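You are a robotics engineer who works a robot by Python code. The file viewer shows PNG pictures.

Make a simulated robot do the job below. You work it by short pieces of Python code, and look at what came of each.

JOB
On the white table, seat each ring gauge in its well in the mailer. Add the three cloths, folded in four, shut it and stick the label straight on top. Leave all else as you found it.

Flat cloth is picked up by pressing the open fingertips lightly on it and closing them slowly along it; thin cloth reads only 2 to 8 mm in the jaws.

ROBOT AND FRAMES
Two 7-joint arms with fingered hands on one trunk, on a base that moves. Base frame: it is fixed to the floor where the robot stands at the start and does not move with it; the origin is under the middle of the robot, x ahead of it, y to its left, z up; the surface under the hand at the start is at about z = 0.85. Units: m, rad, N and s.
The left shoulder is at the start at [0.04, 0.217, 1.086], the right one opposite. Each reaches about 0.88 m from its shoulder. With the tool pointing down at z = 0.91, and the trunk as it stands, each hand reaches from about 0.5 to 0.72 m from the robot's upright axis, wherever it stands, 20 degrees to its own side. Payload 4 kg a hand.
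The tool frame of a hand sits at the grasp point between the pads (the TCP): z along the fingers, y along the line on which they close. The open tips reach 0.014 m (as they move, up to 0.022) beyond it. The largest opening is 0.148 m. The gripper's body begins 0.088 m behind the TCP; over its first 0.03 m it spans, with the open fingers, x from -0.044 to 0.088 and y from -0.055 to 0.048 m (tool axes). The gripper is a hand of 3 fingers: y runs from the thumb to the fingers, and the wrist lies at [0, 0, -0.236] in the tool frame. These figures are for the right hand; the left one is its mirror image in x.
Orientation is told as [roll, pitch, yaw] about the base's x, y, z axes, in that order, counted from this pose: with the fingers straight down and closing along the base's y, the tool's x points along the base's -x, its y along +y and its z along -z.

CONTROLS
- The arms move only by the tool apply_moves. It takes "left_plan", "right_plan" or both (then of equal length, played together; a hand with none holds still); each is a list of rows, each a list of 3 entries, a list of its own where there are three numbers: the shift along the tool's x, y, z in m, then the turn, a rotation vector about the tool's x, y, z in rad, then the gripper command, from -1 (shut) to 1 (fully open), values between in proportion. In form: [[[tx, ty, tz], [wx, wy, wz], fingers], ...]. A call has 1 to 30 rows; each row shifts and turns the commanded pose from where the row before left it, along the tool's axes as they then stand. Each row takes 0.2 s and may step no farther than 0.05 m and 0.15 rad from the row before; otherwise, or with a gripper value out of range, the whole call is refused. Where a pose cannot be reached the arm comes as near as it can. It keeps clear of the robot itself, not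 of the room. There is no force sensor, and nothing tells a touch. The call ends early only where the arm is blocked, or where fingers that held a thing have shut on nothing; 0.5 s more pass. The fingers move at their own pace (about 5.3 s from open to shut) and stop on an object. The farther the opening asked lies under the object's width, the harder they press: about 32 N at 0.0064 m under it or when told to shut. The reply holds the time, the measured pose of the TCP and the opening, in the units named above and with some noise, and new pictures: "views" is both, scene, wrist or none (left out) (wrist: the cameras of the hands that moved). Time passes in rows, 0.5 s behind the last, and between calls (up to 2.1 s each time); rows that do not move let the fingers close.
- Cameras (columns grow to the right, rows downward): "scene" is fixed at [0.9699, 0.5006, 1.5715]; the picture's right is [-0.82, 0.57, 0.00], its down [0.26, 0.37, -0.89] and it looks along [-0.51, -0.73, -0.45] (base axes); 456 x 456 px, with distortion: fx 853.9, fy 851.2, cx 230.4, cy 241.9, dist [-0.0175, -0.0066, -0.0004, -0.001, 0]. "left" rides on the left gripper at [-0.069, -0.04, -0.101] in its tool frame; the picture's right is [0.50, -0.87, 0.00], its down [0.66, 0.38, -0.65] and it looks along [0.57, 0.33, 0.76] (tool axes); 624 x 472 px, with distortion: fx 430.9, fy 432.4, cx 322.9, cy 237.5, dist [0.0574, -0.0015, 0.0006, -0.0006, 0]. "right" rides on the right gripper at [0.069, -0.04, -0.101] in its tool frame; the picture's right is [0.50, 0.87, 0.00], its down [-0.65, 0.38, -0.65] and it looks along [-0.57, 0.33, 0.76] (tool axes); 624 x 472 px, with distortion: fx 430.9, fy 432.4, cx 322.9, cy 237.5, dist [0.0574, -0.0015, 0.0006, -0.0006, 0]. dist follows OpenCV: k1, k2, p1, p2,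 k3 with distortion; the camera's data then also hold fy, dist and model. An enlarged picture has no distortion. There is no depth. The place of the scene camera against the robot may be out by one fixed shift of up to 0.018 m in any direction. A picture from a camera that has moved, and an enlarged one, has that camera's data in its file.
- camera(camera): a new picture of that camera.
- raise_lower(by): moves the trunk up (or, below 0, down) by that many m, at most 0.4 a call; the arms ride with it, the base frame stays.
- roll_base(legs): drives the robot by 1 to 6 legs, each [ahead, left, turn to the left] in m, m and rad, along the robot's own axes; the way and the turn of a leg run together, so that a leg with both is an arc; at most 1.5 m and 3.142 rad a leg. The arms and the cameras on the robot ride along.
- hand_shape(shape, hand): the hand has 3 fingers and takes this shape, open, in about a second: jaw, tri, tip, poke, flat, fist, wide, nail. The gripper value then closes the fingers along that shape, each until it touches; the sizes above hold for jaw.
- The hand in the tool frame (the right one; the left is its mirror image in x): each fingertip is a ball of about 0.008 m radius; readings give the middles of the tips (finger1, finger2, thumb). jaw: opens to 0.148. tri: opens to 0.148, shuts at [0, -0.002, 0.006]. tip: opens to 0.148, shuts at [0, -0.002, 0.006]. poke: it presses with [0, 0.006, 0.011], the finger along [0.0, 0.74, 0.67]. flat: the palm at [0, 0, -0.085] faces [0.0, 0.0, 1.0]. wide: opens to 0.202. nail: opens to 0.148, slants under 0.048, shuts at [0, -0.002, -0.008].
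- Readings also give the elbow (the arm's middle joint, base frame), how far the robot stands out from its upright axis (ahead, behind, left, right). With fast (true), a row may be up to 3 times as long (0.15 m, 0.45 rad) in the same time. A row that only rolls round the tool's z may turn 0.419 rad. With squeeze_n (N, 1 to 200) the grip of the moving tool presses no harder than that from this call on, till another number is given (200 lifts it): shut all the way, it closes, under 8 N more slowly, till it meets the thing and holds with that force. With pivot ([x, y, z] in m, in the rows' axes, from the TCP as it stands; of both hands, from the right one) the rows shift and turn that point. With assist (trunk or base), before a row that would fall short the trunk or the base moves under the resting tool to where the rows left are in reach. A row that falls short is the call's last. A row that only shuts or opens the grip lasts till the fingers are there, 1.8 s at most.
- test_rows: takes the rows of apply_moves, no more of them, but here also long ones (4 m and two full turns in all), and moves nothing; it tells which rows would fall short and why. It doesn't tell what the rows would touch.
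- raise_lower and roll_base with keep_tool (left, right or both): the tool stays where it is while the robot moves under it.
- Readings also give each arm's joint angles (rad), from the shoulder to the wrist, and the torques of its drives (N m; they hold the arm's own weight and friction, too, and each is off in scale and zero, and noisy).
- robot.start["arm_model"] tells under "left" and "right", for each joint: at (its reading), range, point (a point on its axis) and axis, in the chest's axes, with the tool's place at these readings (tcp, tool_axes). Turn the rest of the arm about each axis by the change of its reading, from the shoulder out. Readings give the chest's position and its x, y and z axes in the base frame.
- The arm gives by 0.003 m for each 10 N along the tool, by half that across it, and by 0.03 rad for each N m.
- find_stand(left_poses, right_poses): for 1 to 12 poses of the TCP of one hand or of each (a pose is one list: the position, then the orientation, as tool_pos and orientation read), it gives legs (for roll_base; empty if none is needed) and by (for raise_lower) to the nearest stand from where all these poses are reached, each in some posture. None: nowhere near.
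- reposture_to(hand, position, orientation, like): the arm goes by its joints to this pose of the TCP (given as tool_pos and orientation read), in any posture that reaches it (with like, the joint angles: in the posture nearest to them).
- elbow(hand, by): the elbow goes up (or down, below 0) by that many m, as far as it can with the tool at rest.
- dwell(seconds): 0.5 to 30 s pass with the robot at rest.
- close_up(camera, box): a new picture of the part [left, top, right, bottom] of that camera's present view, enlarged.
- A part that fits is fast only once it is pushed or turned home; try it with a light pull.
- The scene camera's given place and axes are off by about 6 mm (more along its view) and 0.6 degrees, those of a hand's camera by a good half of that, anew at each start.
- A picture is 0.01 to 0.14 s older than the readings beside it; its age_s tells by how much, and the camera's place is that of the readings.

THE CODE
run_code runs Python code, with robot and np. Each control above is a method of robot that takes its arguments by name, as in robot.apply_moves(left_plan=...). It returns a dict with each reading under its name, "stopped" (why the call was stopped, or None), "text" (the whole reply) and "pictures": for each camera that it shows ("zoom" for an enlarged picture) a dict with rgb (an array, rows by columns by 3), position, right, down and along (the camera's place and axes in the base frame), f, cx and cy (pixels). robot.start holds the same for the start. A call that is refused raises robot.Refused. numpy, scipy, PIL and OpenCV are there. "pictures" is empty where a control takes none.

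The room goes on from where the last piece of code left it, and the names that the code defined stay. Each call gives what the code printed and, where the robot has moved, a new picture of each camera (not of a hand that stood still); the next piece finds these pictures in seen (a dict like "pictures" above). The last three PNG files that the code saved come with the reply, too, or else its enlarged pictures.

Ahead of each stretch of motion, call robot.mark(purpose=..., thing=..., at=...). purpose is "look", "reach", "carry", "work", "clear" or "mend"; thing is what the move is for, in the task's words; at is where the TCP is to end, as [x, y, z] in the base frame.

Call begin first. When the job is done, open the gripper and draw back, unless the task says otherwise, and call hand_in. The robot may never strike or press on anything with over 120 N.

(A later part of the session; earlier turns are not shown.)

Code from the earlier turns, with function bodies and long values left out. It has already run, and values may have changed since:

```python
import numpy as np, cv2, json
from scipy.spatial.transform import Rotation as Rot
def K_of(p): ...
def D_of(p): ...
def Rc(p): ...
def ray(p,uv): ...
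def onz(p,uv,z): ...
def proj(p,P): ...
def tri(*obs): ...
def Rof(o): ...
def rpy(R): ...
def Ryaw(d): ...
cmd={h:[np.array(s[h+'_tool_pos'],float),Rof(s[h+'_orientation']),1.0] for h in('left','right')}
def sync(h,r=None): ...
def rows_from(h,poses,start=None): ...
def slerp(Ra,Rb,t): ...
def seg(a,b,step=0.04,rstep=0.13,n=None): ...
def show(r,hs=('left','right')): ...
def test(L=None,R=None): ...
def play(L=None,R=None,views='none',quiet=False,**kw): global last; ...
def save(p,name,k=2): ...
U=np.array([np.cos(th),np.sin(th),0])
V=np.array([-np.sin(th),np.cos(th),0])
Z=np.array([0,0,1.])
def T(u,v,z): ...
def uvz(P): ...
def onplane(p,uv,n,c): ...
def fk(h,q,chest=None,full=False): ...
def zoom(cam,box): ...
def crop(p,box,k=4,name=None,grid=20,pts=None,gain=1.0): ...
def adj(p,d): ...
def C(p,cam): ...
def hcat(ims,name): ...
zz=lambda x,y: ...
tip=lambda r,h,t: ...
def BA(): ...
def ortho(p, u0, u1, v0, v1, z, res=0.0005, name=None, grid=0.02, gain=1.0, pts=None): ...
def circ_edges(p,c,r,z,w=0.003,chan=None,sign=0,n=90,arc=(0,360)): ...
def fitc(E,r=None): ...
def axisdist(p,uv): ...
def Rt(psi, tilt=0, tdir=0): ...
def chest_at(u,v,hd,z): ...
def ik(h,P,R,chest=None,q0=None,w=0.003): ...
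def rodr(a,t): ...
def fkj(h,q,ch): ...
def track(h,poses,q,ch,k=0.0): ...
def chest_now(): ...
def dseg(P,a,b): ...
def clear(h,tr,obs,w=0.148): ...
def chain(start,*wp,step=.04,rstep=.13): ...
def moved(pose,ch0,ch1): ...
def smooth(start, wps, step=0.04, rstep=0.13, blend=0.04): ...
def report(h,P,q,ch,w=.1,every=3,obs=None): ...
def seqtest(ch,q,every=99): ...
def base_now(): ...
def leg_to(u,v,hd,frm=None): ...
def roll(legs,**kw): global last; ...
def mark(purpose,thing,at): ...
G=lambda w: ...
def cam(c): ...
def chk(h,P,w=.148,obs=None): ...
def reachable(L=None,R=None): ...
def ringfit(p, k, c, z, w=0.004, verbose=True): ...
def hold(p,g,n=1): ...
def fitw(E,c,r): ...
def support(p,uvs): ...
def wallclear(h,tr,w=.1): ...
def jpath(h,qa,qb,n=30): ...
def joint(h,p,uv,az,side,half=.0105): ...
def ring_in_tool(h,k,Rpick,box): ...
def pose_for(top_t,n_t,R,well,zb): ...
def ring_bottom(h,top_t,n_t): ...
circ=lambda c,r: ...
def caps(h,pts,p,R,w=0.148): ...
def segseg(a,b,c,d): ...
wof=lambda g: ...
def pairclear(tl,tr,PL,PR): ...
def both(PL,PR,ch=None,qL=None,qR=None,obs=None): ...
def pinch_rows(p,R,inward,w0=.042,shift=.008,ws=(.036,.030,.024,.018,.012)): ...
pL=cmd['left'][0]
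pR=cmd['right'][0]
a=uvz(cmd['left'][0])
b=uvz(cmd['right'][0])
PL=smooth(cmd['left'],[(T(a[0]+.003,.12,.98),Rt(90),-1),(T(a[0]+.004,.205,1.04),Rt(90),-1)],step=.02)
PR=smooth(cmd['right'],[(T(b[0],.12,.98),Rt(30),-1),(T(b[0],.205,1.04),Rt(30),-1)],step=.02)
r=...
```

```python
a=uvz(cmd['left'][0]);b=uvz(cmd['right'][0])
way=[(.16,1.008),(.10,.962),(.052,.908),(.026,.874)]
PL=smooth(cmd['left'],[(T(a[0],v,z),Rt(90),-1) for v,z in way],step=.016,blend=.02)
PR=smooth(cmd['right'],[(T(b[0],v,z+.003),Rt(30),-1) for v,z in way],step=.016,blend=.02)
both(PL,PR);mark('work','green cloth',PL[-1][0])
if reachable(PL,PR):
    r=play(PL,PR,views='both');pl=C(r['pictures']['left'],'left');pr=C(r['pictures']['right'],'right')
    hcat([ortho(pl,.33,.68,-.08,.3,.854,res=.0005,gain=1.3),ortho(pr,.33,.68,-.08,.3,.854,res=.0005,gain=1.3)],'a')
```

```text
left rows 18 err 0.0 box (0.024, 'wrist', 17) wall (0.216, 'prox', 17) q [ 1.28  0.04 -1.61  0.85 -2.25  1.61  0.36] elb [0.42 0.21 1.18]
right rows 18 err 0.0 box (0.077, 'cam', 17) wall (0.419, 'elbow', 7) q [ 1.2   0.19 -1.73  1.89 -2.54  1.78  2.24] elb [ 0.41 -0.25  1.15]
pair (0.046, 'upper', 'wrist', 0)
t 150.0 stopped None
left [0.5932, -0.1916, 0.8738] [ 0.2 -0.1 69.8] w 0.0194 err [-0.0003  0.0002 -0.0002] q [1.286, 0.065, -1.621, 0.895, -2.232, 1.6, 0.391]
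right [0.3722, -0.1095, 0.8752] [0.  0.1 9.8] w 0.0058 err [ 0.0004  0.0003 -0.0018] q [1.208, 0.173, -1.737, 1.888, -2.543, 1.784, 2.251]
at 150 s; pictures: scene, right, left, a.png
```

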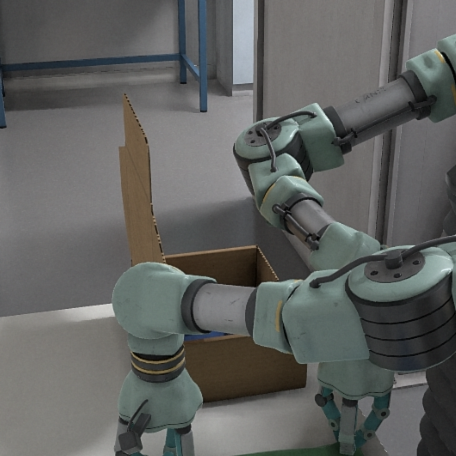

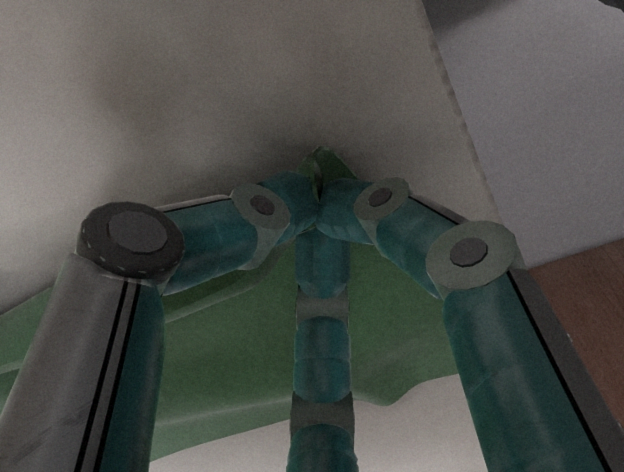

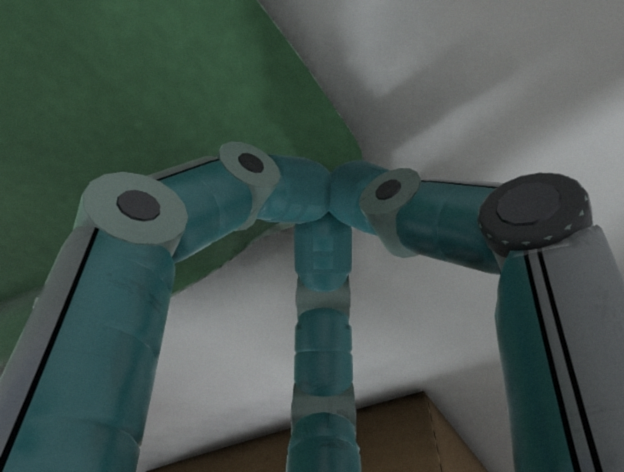

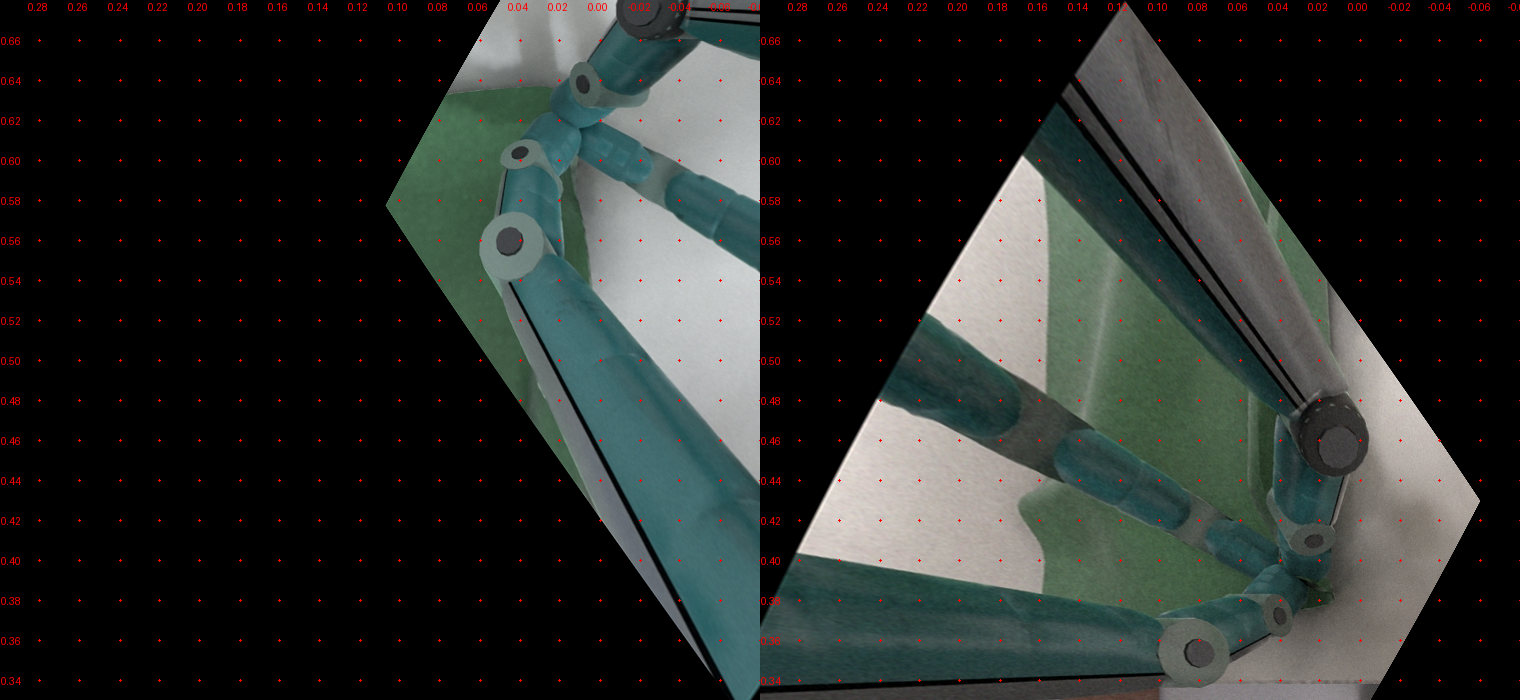

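```python
mark('clear','green cloth',T(.55,.13,1.0))
a=uvz(cmd['left'][0]);b=uvz(cmd['right'][0]);g=G(.036)
PL=hold(cmd['left'],g,1)+smooth(cmd['left'],[(T(a[0],a[1],.92),Rt(90),g),(T(.59,.12,1.0),Rt(110),g),(T(.54,.19,1.03),Rt(130),g)],step=.03)
PR=hold(cmd['right'],g,1)+smooth(cmd['right'],[(T(b[0],b[1],.92),Rt(30),g),(T(.42,0.0,1.0),Rt(30),g),(T(.45,-.02,1.03),Rt(30),g)],step=.03)
both(PL,PR)
r=play(PL,PR,views='both');pl=C(r['pictures']['left'],'left');pr=C(r['pictures']['right'],'right');ps=C(r['pictures']['scene'],'scene')
hcat([ortho(pl,.33,.68,-.05,.25,.854,res=.0005,gain=1.3),ortho(pr,.33,.68,-.05,.25,.854,res=.0005,gain=1.3)],'a')
```

```text
left rows 12 err 0.0002 box (0.024, 'wrist', 0) wall (0.216, 'prox', 1) q [ 1.49  0.65 -1.51  1.72 -2.27  1.95  1.13] elb [0.38 0.42 1.26]
right rows 9 err 0.0 box (0.077, 'cam', 0) wall (0.406, 'fore1', 8) q [ 1.51  0.32 -1.56  1.91 -2.25  1.92  2.02] elb [ 0.43 -0.3   1.26]
pair (0.074, 'elbow', 'wrist', 0)
t 154.4 stopped None
left [0.5715, -0.009, 1.0296] [ -0.1   0.  109.4] w 0.0345 err [-0.0009  0.0001 -0.0004] q [1.475, 0.663, -1.48, 1.744, -2.293, 1.972, 1.126]
right [0.4154, -0.1742, 1.0278] [-0.1  0.1  9.8] w 0.0351 err [ 0.0003  0.0007 -0.0022] q [1.511, 0.311, -1.559, 1.92, -2.257, 1.932, 2.023]
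at 154 s; pictures: scene, right, left, a.png
```

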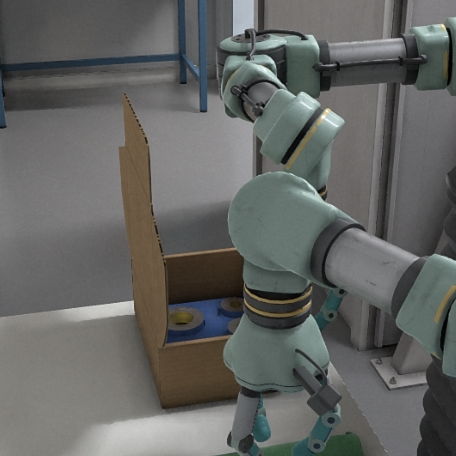

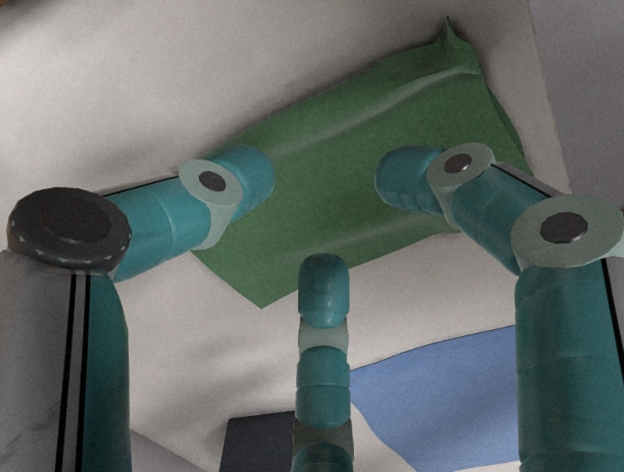

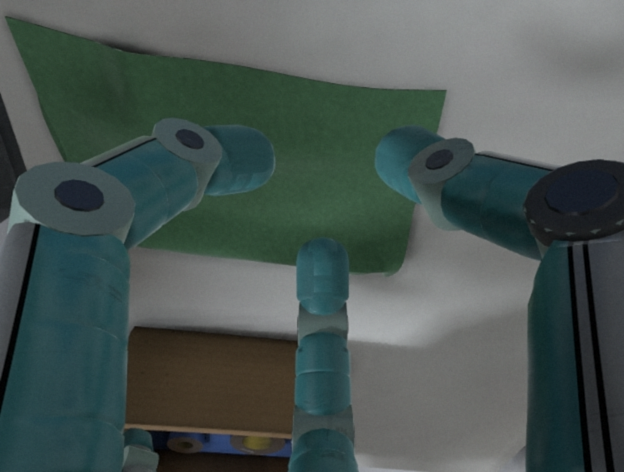

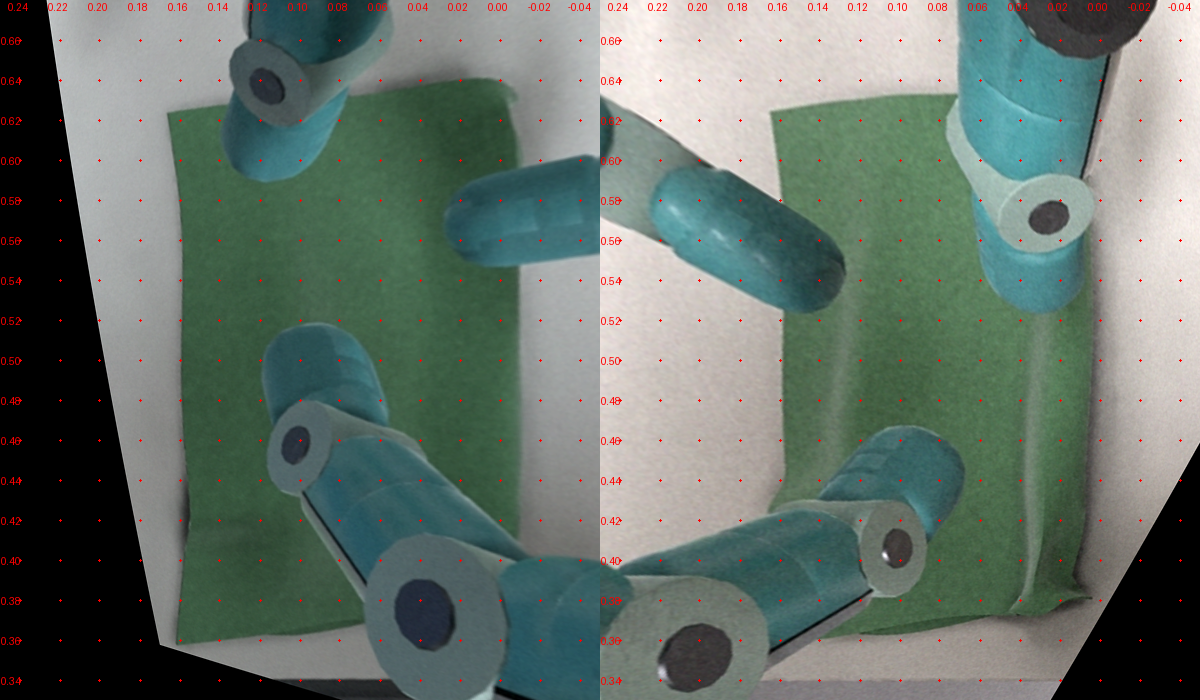

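```python
a=zoom('left',[0,0,240,180]);b=zoom('left',[240,40,480,220]);c_=zoom('right',[340,0,560,260]);d_=zoom('right',[180,180,460,320])
hcat([crop(x,(0,0,624,472),1.3,grid=0,gain=1.8) for x in(a,b)],'a');hcat([crop(x,(0,0,624,472),1.3,grid=0,gain=1.8) for x in(c_,d_)],'b')
e_=zoom('scene',[290,400,390,456]);crop(e_,(0,0,456,456),2,'c',grid=0,gain=1.5)
```

```text
at 154 s; pictures: a.png, b.png, c.png
```

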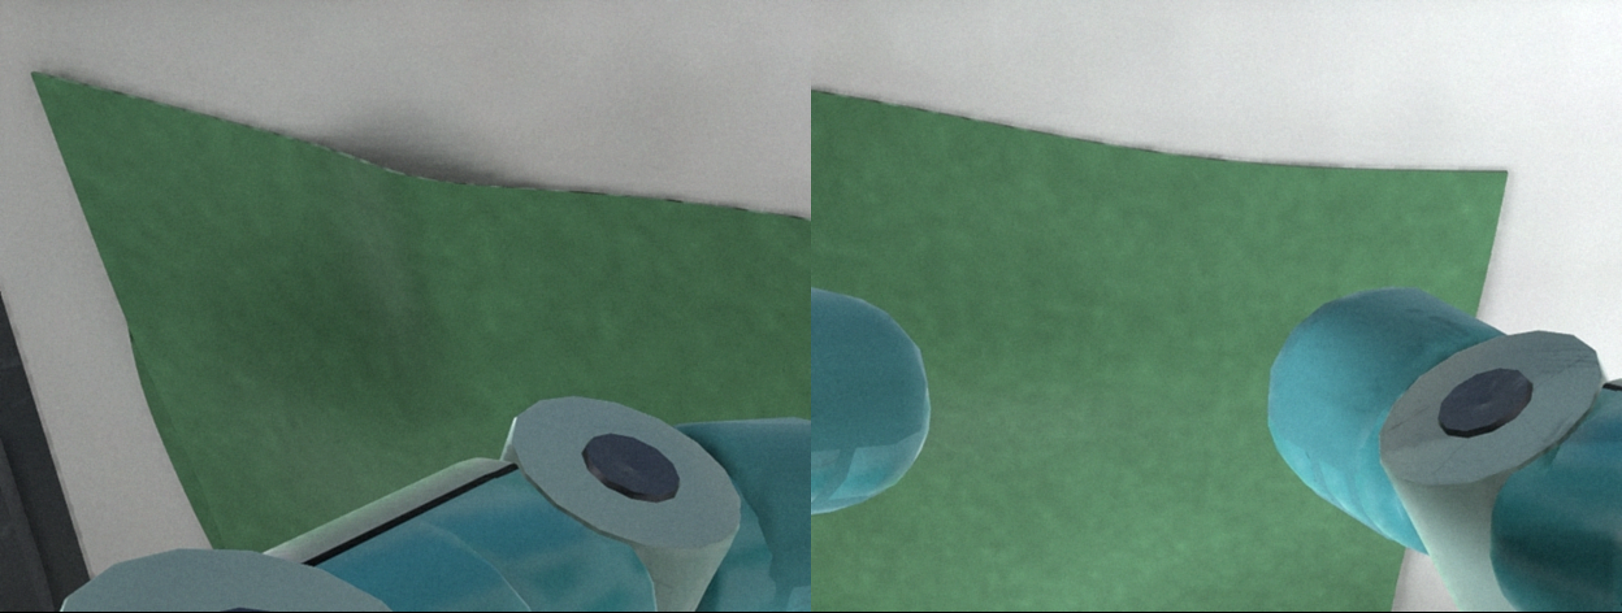

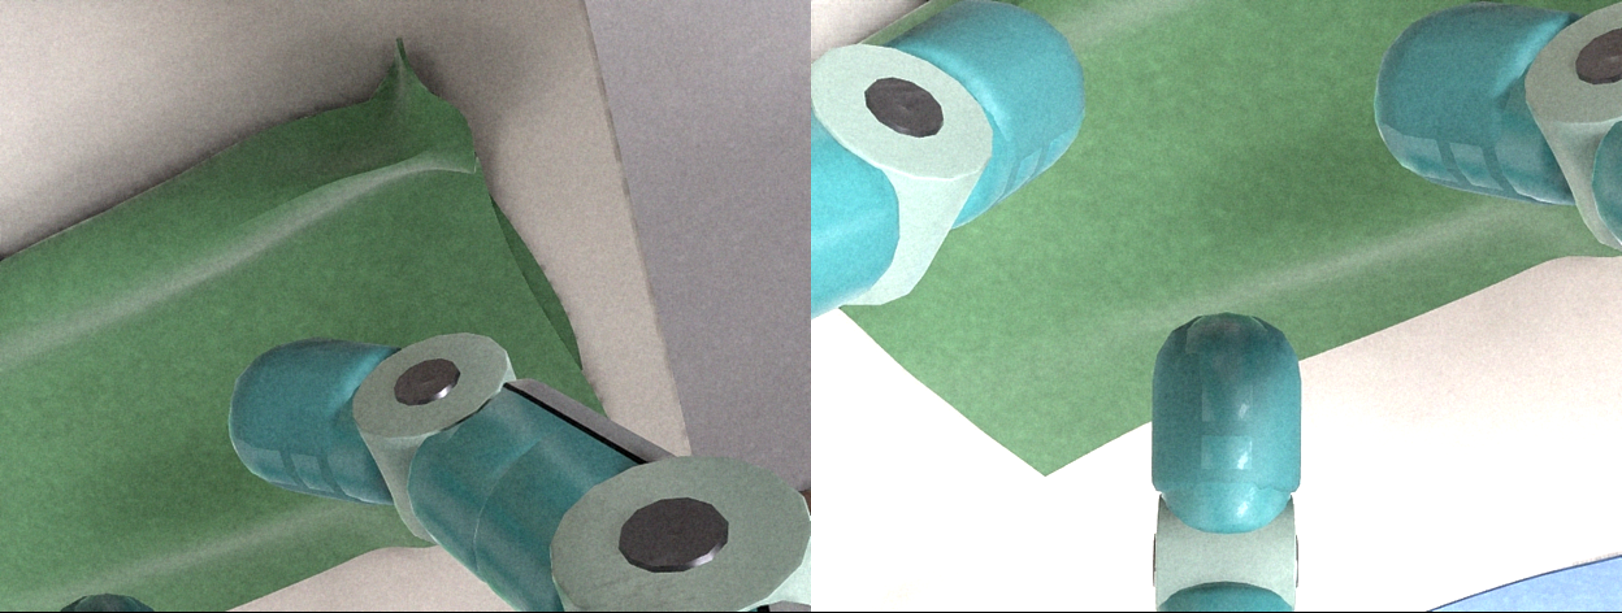

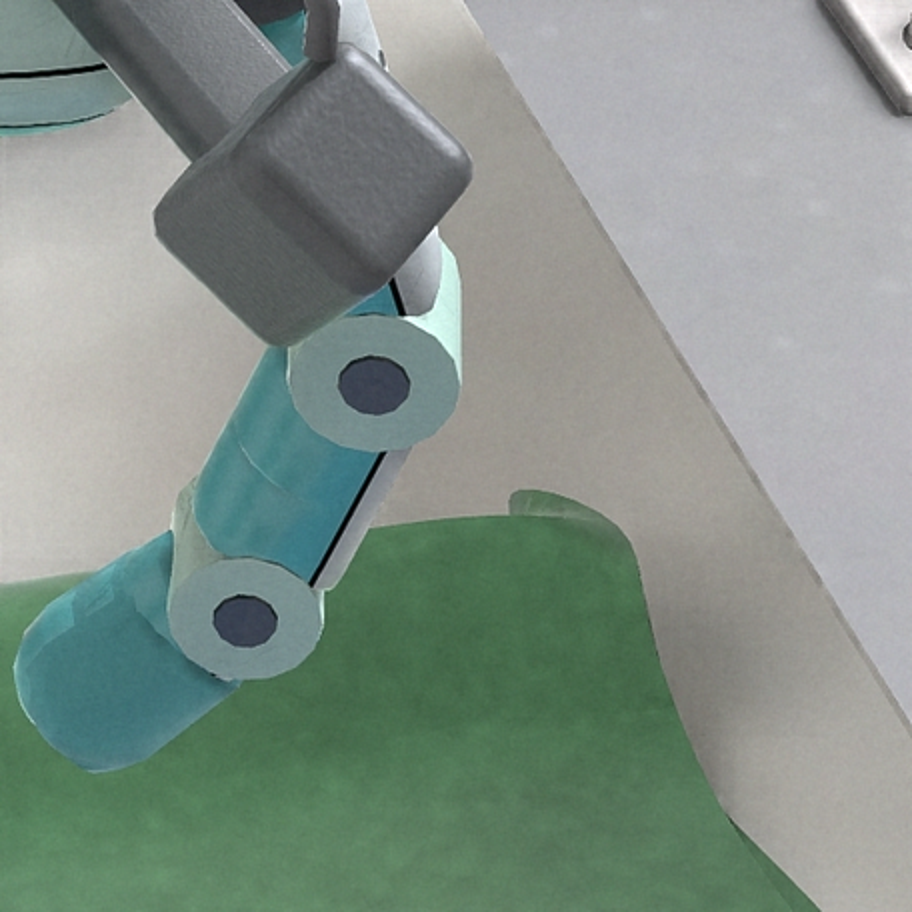

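```python
def RL(out=4,fwd=0,psi=180): return Rot.from_rotvec(-V*np.radians(fwd)).as_matrix()@Rt(psi,out,270)
def RR(out=6,fwd=0,psi=0): return Rot.from_rotvec(-V*np.radians(fwd)).as_matrix()@Rt(psi,out,90)
print(uvz(RL(4,15)[:,2]),uvz(RR(6,15)[:,2]))
g=G(.044)
pL=T(.489,.117,.865);pR=T(.499,.006,.8655)
PL=smooth(cmd['left'],[(T(.495,.14,.95),RL(4,0,172),g),(pL+.03*Z,RL(),g)],step=.03)
PR=smooth(cmd['right'],[(T(.495,-.005,.95),RR(6,0,5),g),(pR+.03*Z,RR(),g)],step=.03)
tl,tr=both(PL,PR)
wl=[(pL,RL(),-1),(T(.485,.113,1.0),RL(6),-1),(T(.47,.06,1.10),RL(6),-1),(T(.43,-.198,1.11),RL(6),-1),(T(.44,-.198,1.02),RL(6,5),-1),(T(.5,-.198,.96),RL(6,12),-1),(T(.555,-.198,.905),RL(4,15),-1)]
wr=[(pR,RR(),-1),(T(.485,.009,1.0),RR(6),-1),(T(.47,-.044,1.10),RR(6),-1),(T(.43,-.302,1.11),RR(6),-1),(T(.44,-.302,1.02),RR(6,5),-1),(T(.5,-.302,.96),RR(6,12),-1),(T(.555,-.302,.905),RR(4,15),-1)]
def smooth2(sl,wl,sr,wr,**k):
    # same timing for both hands
    step=k.get('step',.04);rstep=k.get('rstep',.13);blend=k.get('blend',.04);DL=[sl];DR=[sr];a,b=sl,sr
    for x,y in zip(wl,wr):
        x=(np.array(x[0],float),x[1],x[2]);y=(np.array(y[0],float),y[1],y[2])
        n=max(len(seg(a,x,step/8,rstep/8)),len(seg(b,y,step/8,rstep/8)));DL+=seg(a,x,n=n);DR+=seg(b,y,n=n);a,b=x,y
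    outs=[]
    for D in(DL,DR):
        n=len(D);P=np.array([d[0] for d in D]);kk=int(blend/(step/8));P2=P.copy()
        for i in range(n):
            m=min(kk,i,n-1-i)
            if m>0:P2[i]=P[i-m:i+m+1].mean(0)
        N=max(1,int(np.ceil((n-1)/8*1.12)));out=[]
        for j in range(1,N+1):
            t=j/N
            if N>=5:t=t-.25*np.sin(2*np.pi*t)/(2*np.pi)
            x=t*(n-1);i=min(int(x),n-2);f=x-i;out.append((P2[i]*(1-f)+P2[i+1]*f,slerp(D[i][1],D[i+1][1],f),D[i+1][2]))
        outs.append(out)
    return outs
QL,QR=smooth2(PL[-1],wl,PR[-1],wr,step=.035,blend=.02)
both(QL,QR,qL=tl[-1][0],qR=tr[-1][0])
print(reachable(PL+QL,PR+[PR[-1]]*(len(PL)-len(PR))+QR))
```

```text
[ 0.2582 -0.0698 -0.9636] [ 0.2574  0.1045 -0.9606]
left rows 9 err 0.0 box (0.157, 'palm', 8) wall (0.323, 'prox', 0) q [ 1.05  0.53 -1.33  1.79 -2.6   1.9   2.15] elb [0.36 0.38 1.13]
right rows 7 err 0.0 box (0.049, 'wrist', 6) wall (0.349, 'prox', 6) q [ 1.18  0.27 -1.51  1.6  -2.45  1.72  2.36] elb [ 0.4  -0.28  1.15]
pair (0.033, 'palm', 'palm', 8)
left rows 26 err 0.0001 box (0.006, 'prox', 25) wall (0.301, 'fing', 25) q [ 1.16 -0.34 -1.44  0.92 -2.78  1.67  2.32] elb [0.38 0.07 1.15]
right rows 26 err 0.0001 box (0.006, 'prox', 25) wall (0.301, 'fing', 25) q [ 1.12  0.95 -1.42  1.75 -2.4   1.38  2.01] elb [ 0.28 -0.49  1.19]
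pair (0.022, 'palm', 'palm', 25)
True
at 154 s; pictures: scene
```

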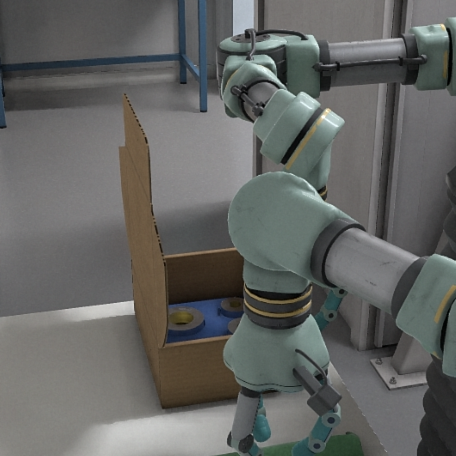

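```python
mark('reach','green cloth',pL)
g=G(.044)
PL,PR=smooth2(cmd['left'],[(T(.495,.14,.95),RL(4,0,172),g),(pL+.025*Z,RL(),g),(pL+.008*Z,RL(),g)],cmd['right'],[(T(.495,-.005,.95),RR(6,0,5),g),(pR+.025*Z,RR(),g),(pR+.008*Z,RR(),g)],step=.03,blend=.015)
PL+=[(pL+.003*Z,RL(),g),(pL,RL(),g)];PR+=[(pR+.003*Z,RR(),g),(pR,RR(),g)]
r=play(PL,PR,views='wrist');print(uvz(r['left_tool_pos']),uvz(r['right_tool_pos']))
B1=dict(r['pictures'])
```

```text
t 157.3 stopped None
left [0.4982, -0.0603, 0.8673] [  3.7   0.1 159.7] w 0.0444 err [-0.001  -0.0004  0.0023] q [1.021, 0.531, -1.368, 1.756, -2.601, 1.822, 2.178]
right [0.4701, -0.1677, 0.8672] [  5.5   0.  -20.2] w 0.0432 err [ 0.     -0.0002  0.0017] q [1.138, 0.25, -1.527, 1.55, -2.478, 1.684, 2.358]
[0.4882 0.1163 0.8673] [0.4991 0.0058 0.8672]
at 157 s; pictures: scene, right, left
```

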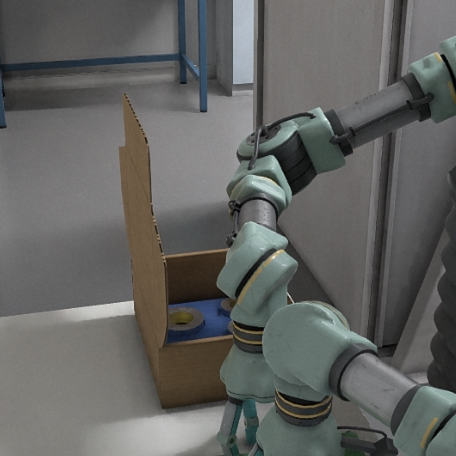

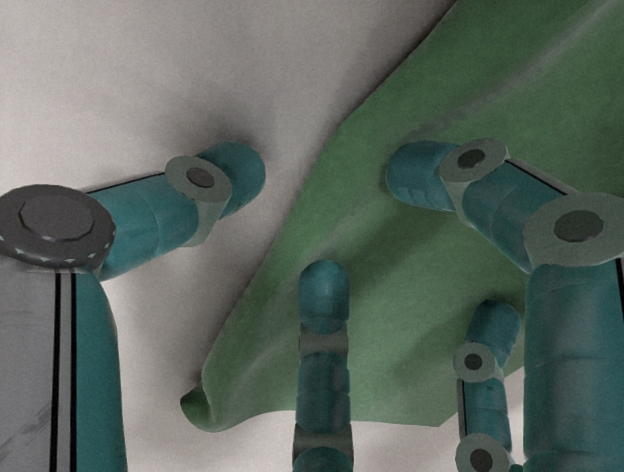

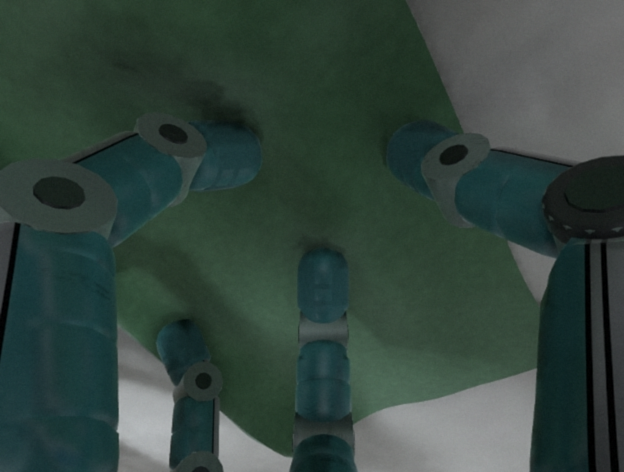

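```python
QL=[(pL-.001*Z-V*.0005*k,RL(),-1.0) for k in(0,0,1,2,3,4,4,4)]
QR=[(pR-.001*Z+V*.0005*k,RR(),-1.0) for k in(0,0,1,2,3,4,4,4)]
r=play(QL,QR,views='wrist');print(r['left_fingertips'],r['right_fingertips'])
a=zoom('left',[200,110,450,300]);b=zoom('right',[200,120,450,310]);hcat([crop(x,(0,0,624,472),1.3,grid=0,gain=1.8) for x in(a,b)],'a')
```

```text
t 159.6 stopped None
left [0.4978, -0.0627, 0.8673] [  4.    0.  159.6] w 0.0026 err [-0.0007 -0.0009  0.0033] q [1.019, 0.527, -1.365, 1.754, -2.597, 1.819, 2.178]
right [0.473, -0.1648, 0.8661] [  6.1  -0.4 -20.2] w 0.0026 err [0.0022 0.0008 0.0016] q [1.133, 0.246, -1.522, 1.545, -2.48, 1.674, 2.36]
[[-0.0079, 0.0068, 0.0073], [0.0095, 0.0069, 0.0061], [0.0003, -0.01, 0.0076]] [[0.0028, -0.0002, 0.0028], [-0.0079, 0.0058, 0.0049], [-0.0004, -0.0081, 0.0048]]
at 160 s; pictures: scene, right, left, a.png
```

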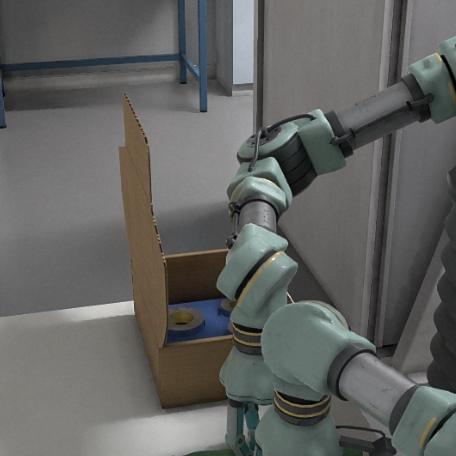

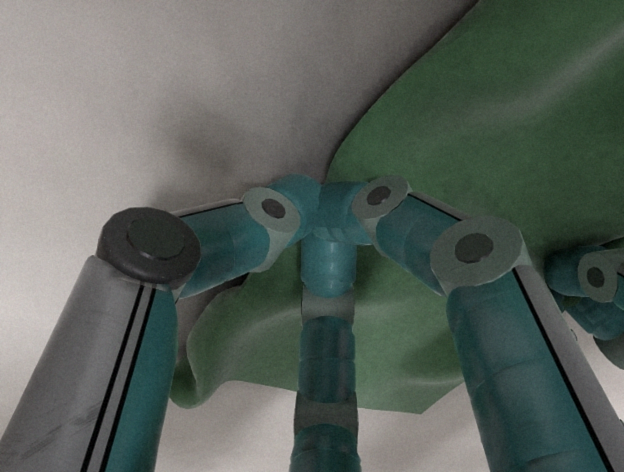

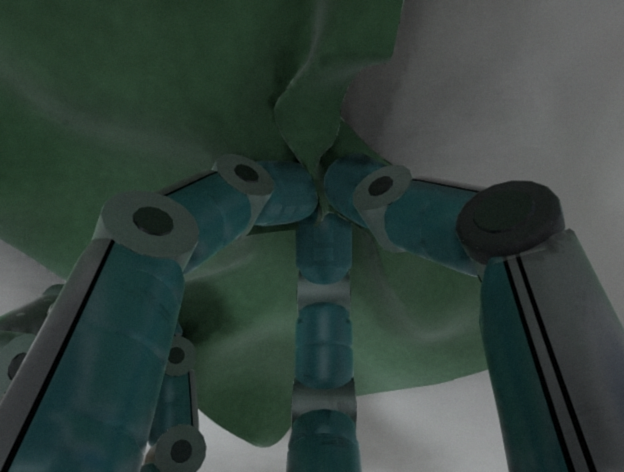

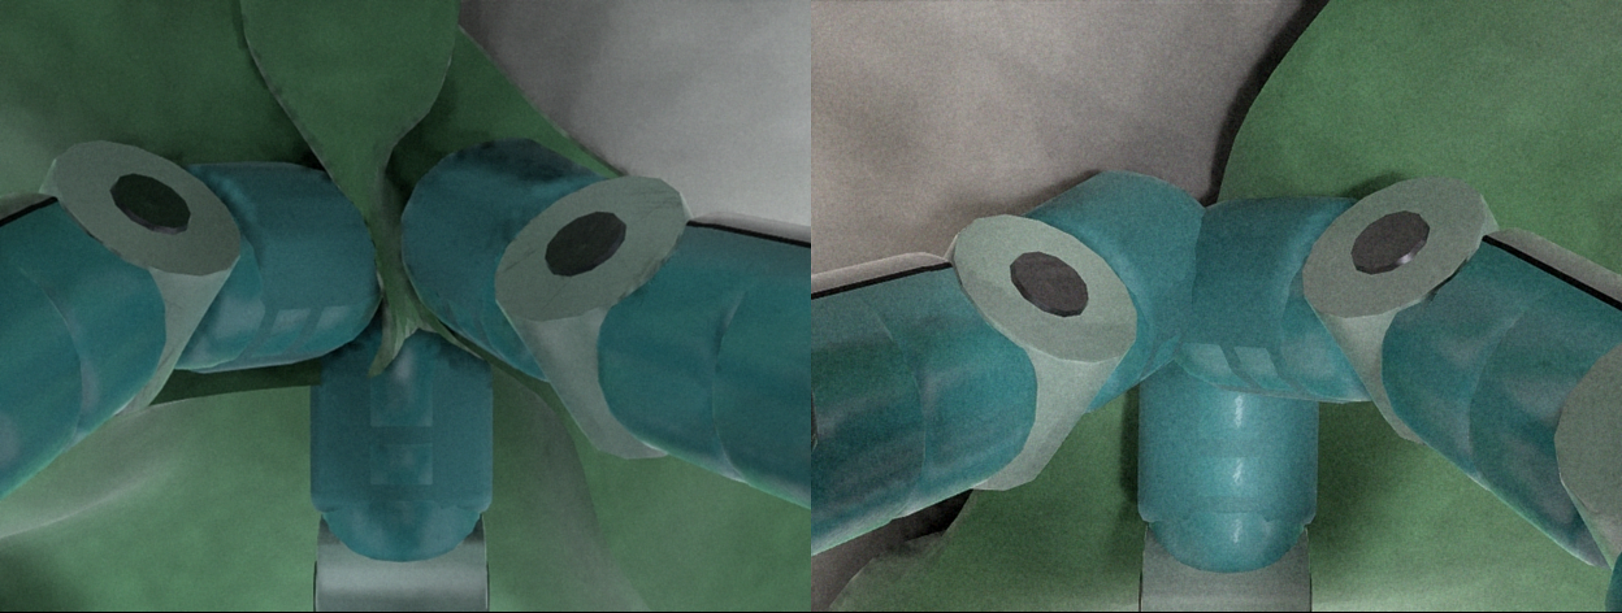

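```python
mark('work','green cloth',T(.47,.06,1.10))
a=cmd['left'][0];b=cmd['right'][0]
zs=(.005,.012,.024,.038,.052)
r=play([(a+Z*z,RL(),-1.0) for z in zs],[(b+Z*z,RR(),-1.0) for z in zs],views='both');print(r['left_fingertips'],r['right_fingertips'])
hcat([crop(r['pictures'][h],(0,0,624,472),1.4,grid=0,gain=1.7) for h in('left','right')],'a')
```

```text
t 162.7 stopped None
left [0.4982, -0.0621, 0.9158] [  3.9  -0.1 159.6] w 0.0038 err [-0.0003 -0.0003 -0.0002] q [1.107, 0.548, -1.351, 1.834, -2.557, 1.916, 2.187]
right [0.4712, -0.1655, 0.9143] [  5.9   0.1 -20.2] w 0.0023 err [ 0.0004  0.0001 -0.0022] q [1.216, 0.264, -1.501, 1.63, -2.438, 1.763, 2.372]
[[-0.0056, 0.0063, 0.0057], [0.0073, 0.0043, 0.0053], [0.0003, -0.0087, 0.0059]] [[0.0028, -0.0002, 0.0028], [-0.0065, 0.007, 0.0046], [-0.0004, -0.0081, 0.0048]]
at 163 s; pictures: scene, right, left, a.png
```

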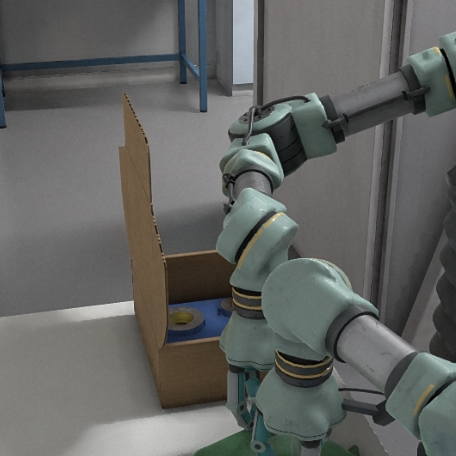

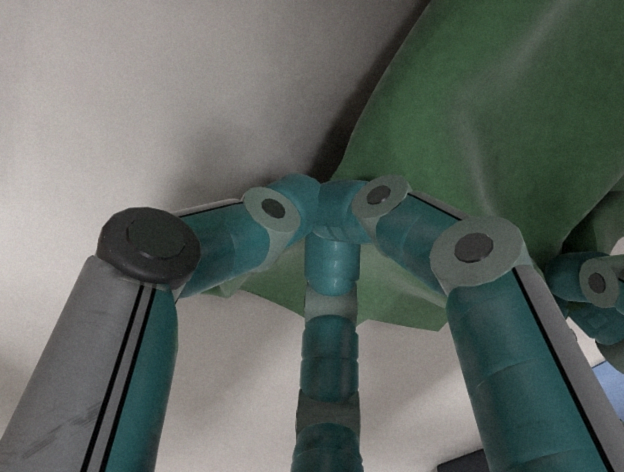

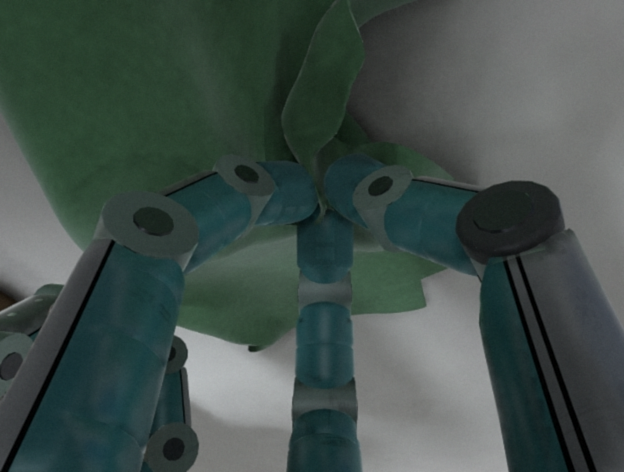

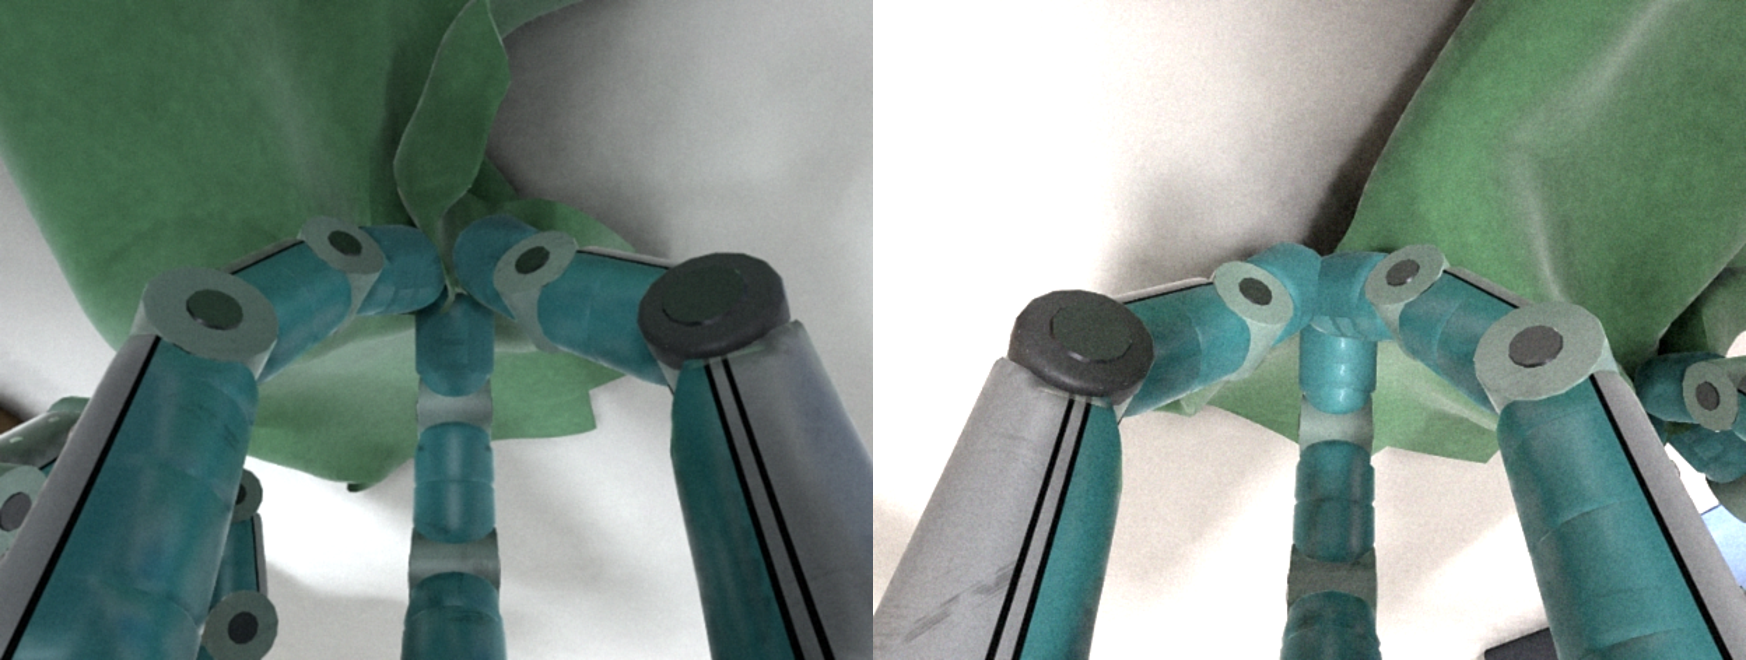

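```python
pl=C(cam('left'),'left');pr=C(cam('right'),'right')
a=zoom('scene',[185,380,365,456]);crop(a,(0,100,456,360),3,'a',grid=0,gain=1.4)
b=zoom('left',[260,0,500,230]);c_=zoom('right',[150,120,470,350])
hcat([crop(x,(0,0,624,472),1.4,grid=0,gain=g_) for x,g_ in((b,2.2),(c_,1.3))],'b')
hcat([ortho(pl,.35,.66,-.05,.22,.856,res=.0005,gain=1.6),ortho(pr,.35,.66,-.05,.22,.856,res=.0005,gain=1.3)],'c')
```

```text
at 163 s; pictures: a.png, b.png, c.png
```

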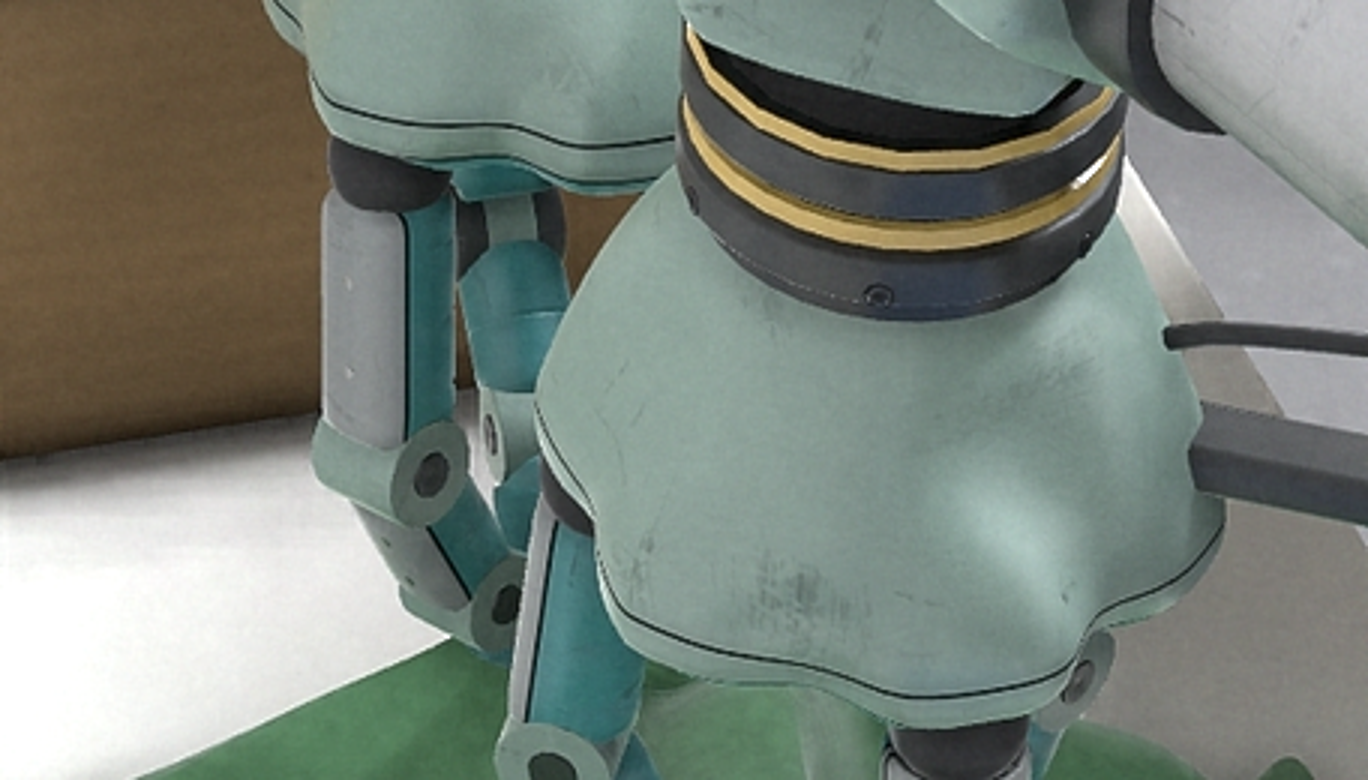

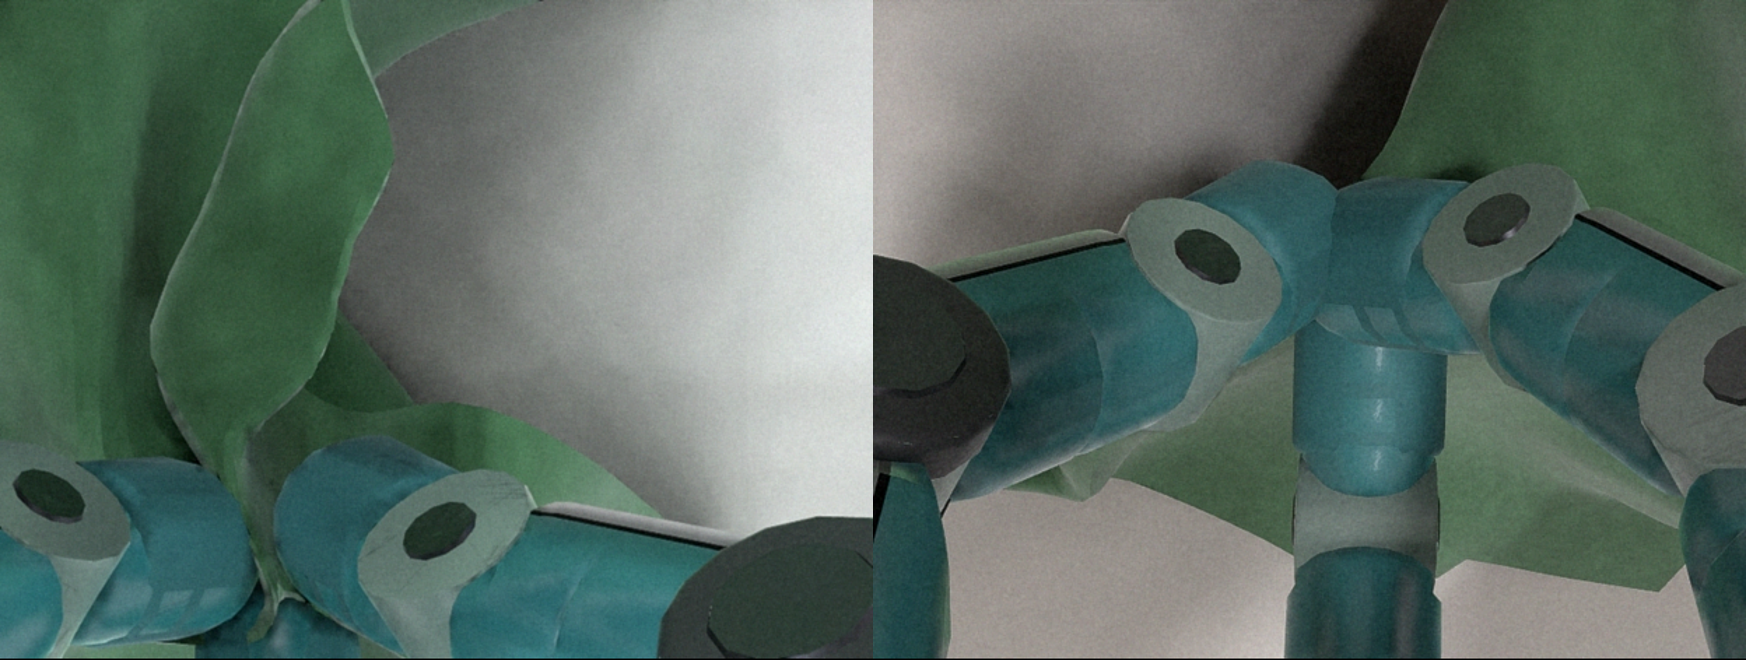

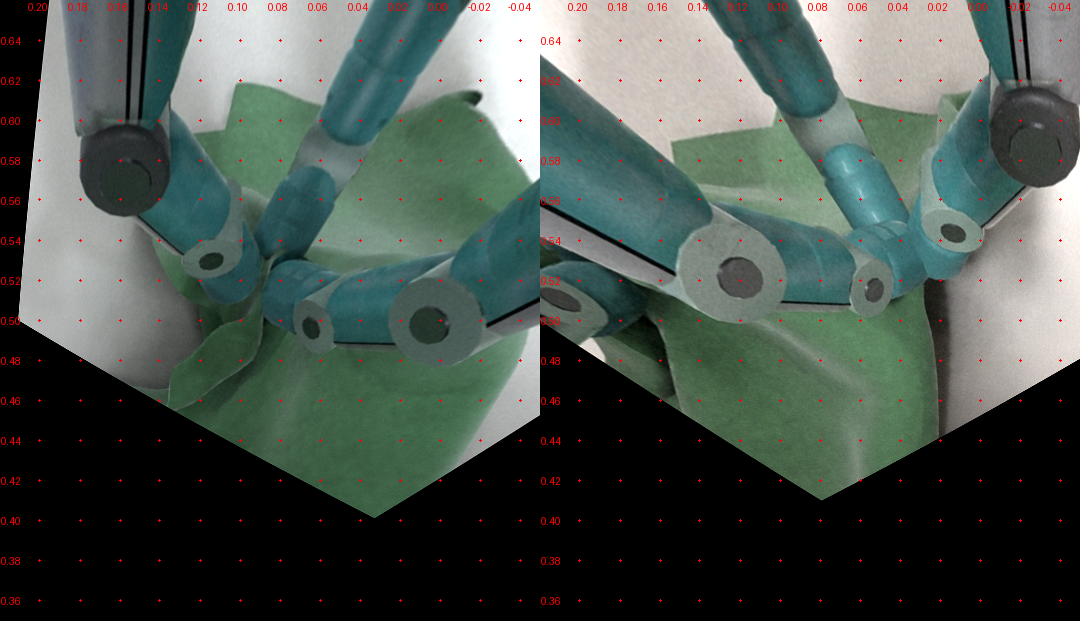

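```python
mark('mend','green cloth',T(.49,.11,.872))
a=cmd['left'][0];b=cmd['right'][0]
zs=(.012,.025,.036,.044)
r=play([(a-Z*z-V*z*.2,RL(),-1.0) for z in zs],[(b-Z*z-V*z*.2,RR(),-1.0) for z in zs])
a=cmd['left'][0];b=cmd['right'][0];g=G(.04)
PL=hold(cmd['left'],g,1)+smooth(cmd['left'],[(a+.05*Z,RL(),g),(T(.49,.16,1.0),RL(0,0,170),G(.10))],step=.03)
PR=hold(cmd['right'],g,1)+smooth(cmd['right'],[(b+.05*Z,RR(),g),(T(.46,-.06,1.02),RR(6,0,15),G(.044))],step=.03)
both(PL,PR)
r=play(PL,PR,views='both');pl=C(r['pictures']['left'],'left');pr=C(r['pictures']['right'],'right')
hcat([ortho(pl,.33,.68,-.05,.25,.854,res=.0005,gain=1.4),ortho(pr,.33,.68,-.05,.25,.854,res=.0005,gain=1.3)],'a')
```

```text
t 164.1 stopped None
left [0.4944, -0.0701, 0.8717] [  3.9  -0.1 159.6] w 0.0038 err [-0.0011 -0.0001 -0.0003] q [1.03, 0.51, -1.368, 1.761, -2.604, 1.84, 2.192]
right [0.4682, -0.1734, 0.8701] [  5.9   0.1 -20.2] w 0.0023 err [ 0.0005  0.0005 -0.0024] q [1.14, 0.272, -1.52, 1.576, -2.475, 1.688, 2.356]
left rows 7 err 0.0 box (0.14, 'prox', 3) wall (0.358, 'prox', 2) q [ 1.32  0.64 -1.39  1.91 -2.44  2.05  1.96] elb [0.38 0.41 1.21]
right rows 8 err 0.0 box (0.046, 'prox', 3) wall (0.349, 'prox', 1) q [ 1.41  0.49 -1.46  1.97 -2.28  1.88  2.18] elb [ 0.4  -0.36  1.24]
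pair (0.029, 'palm', 'palm', 1)
t 167.0 stopped None
left [0.5141, -0.0203, 0.9993] [  0.2  -0.3 149.6] w 0.0986 err [-0.001  -0.0004 -0.0007] q [1.321, 0.644, -1.386, 1.927, -2.435, 2.053, 1.963]
right [0.4112, -0.2163, 1.0175] [ 5.8 -1.7 -5.3] w 0.0438 err [ 0.0006 -0.0004 -0.0025] q [1.405, 0.485, -1.463, 1.984, -2.293, 1.883, 2.189]
at 167 s; pictures: scene, right, left, a.png
```

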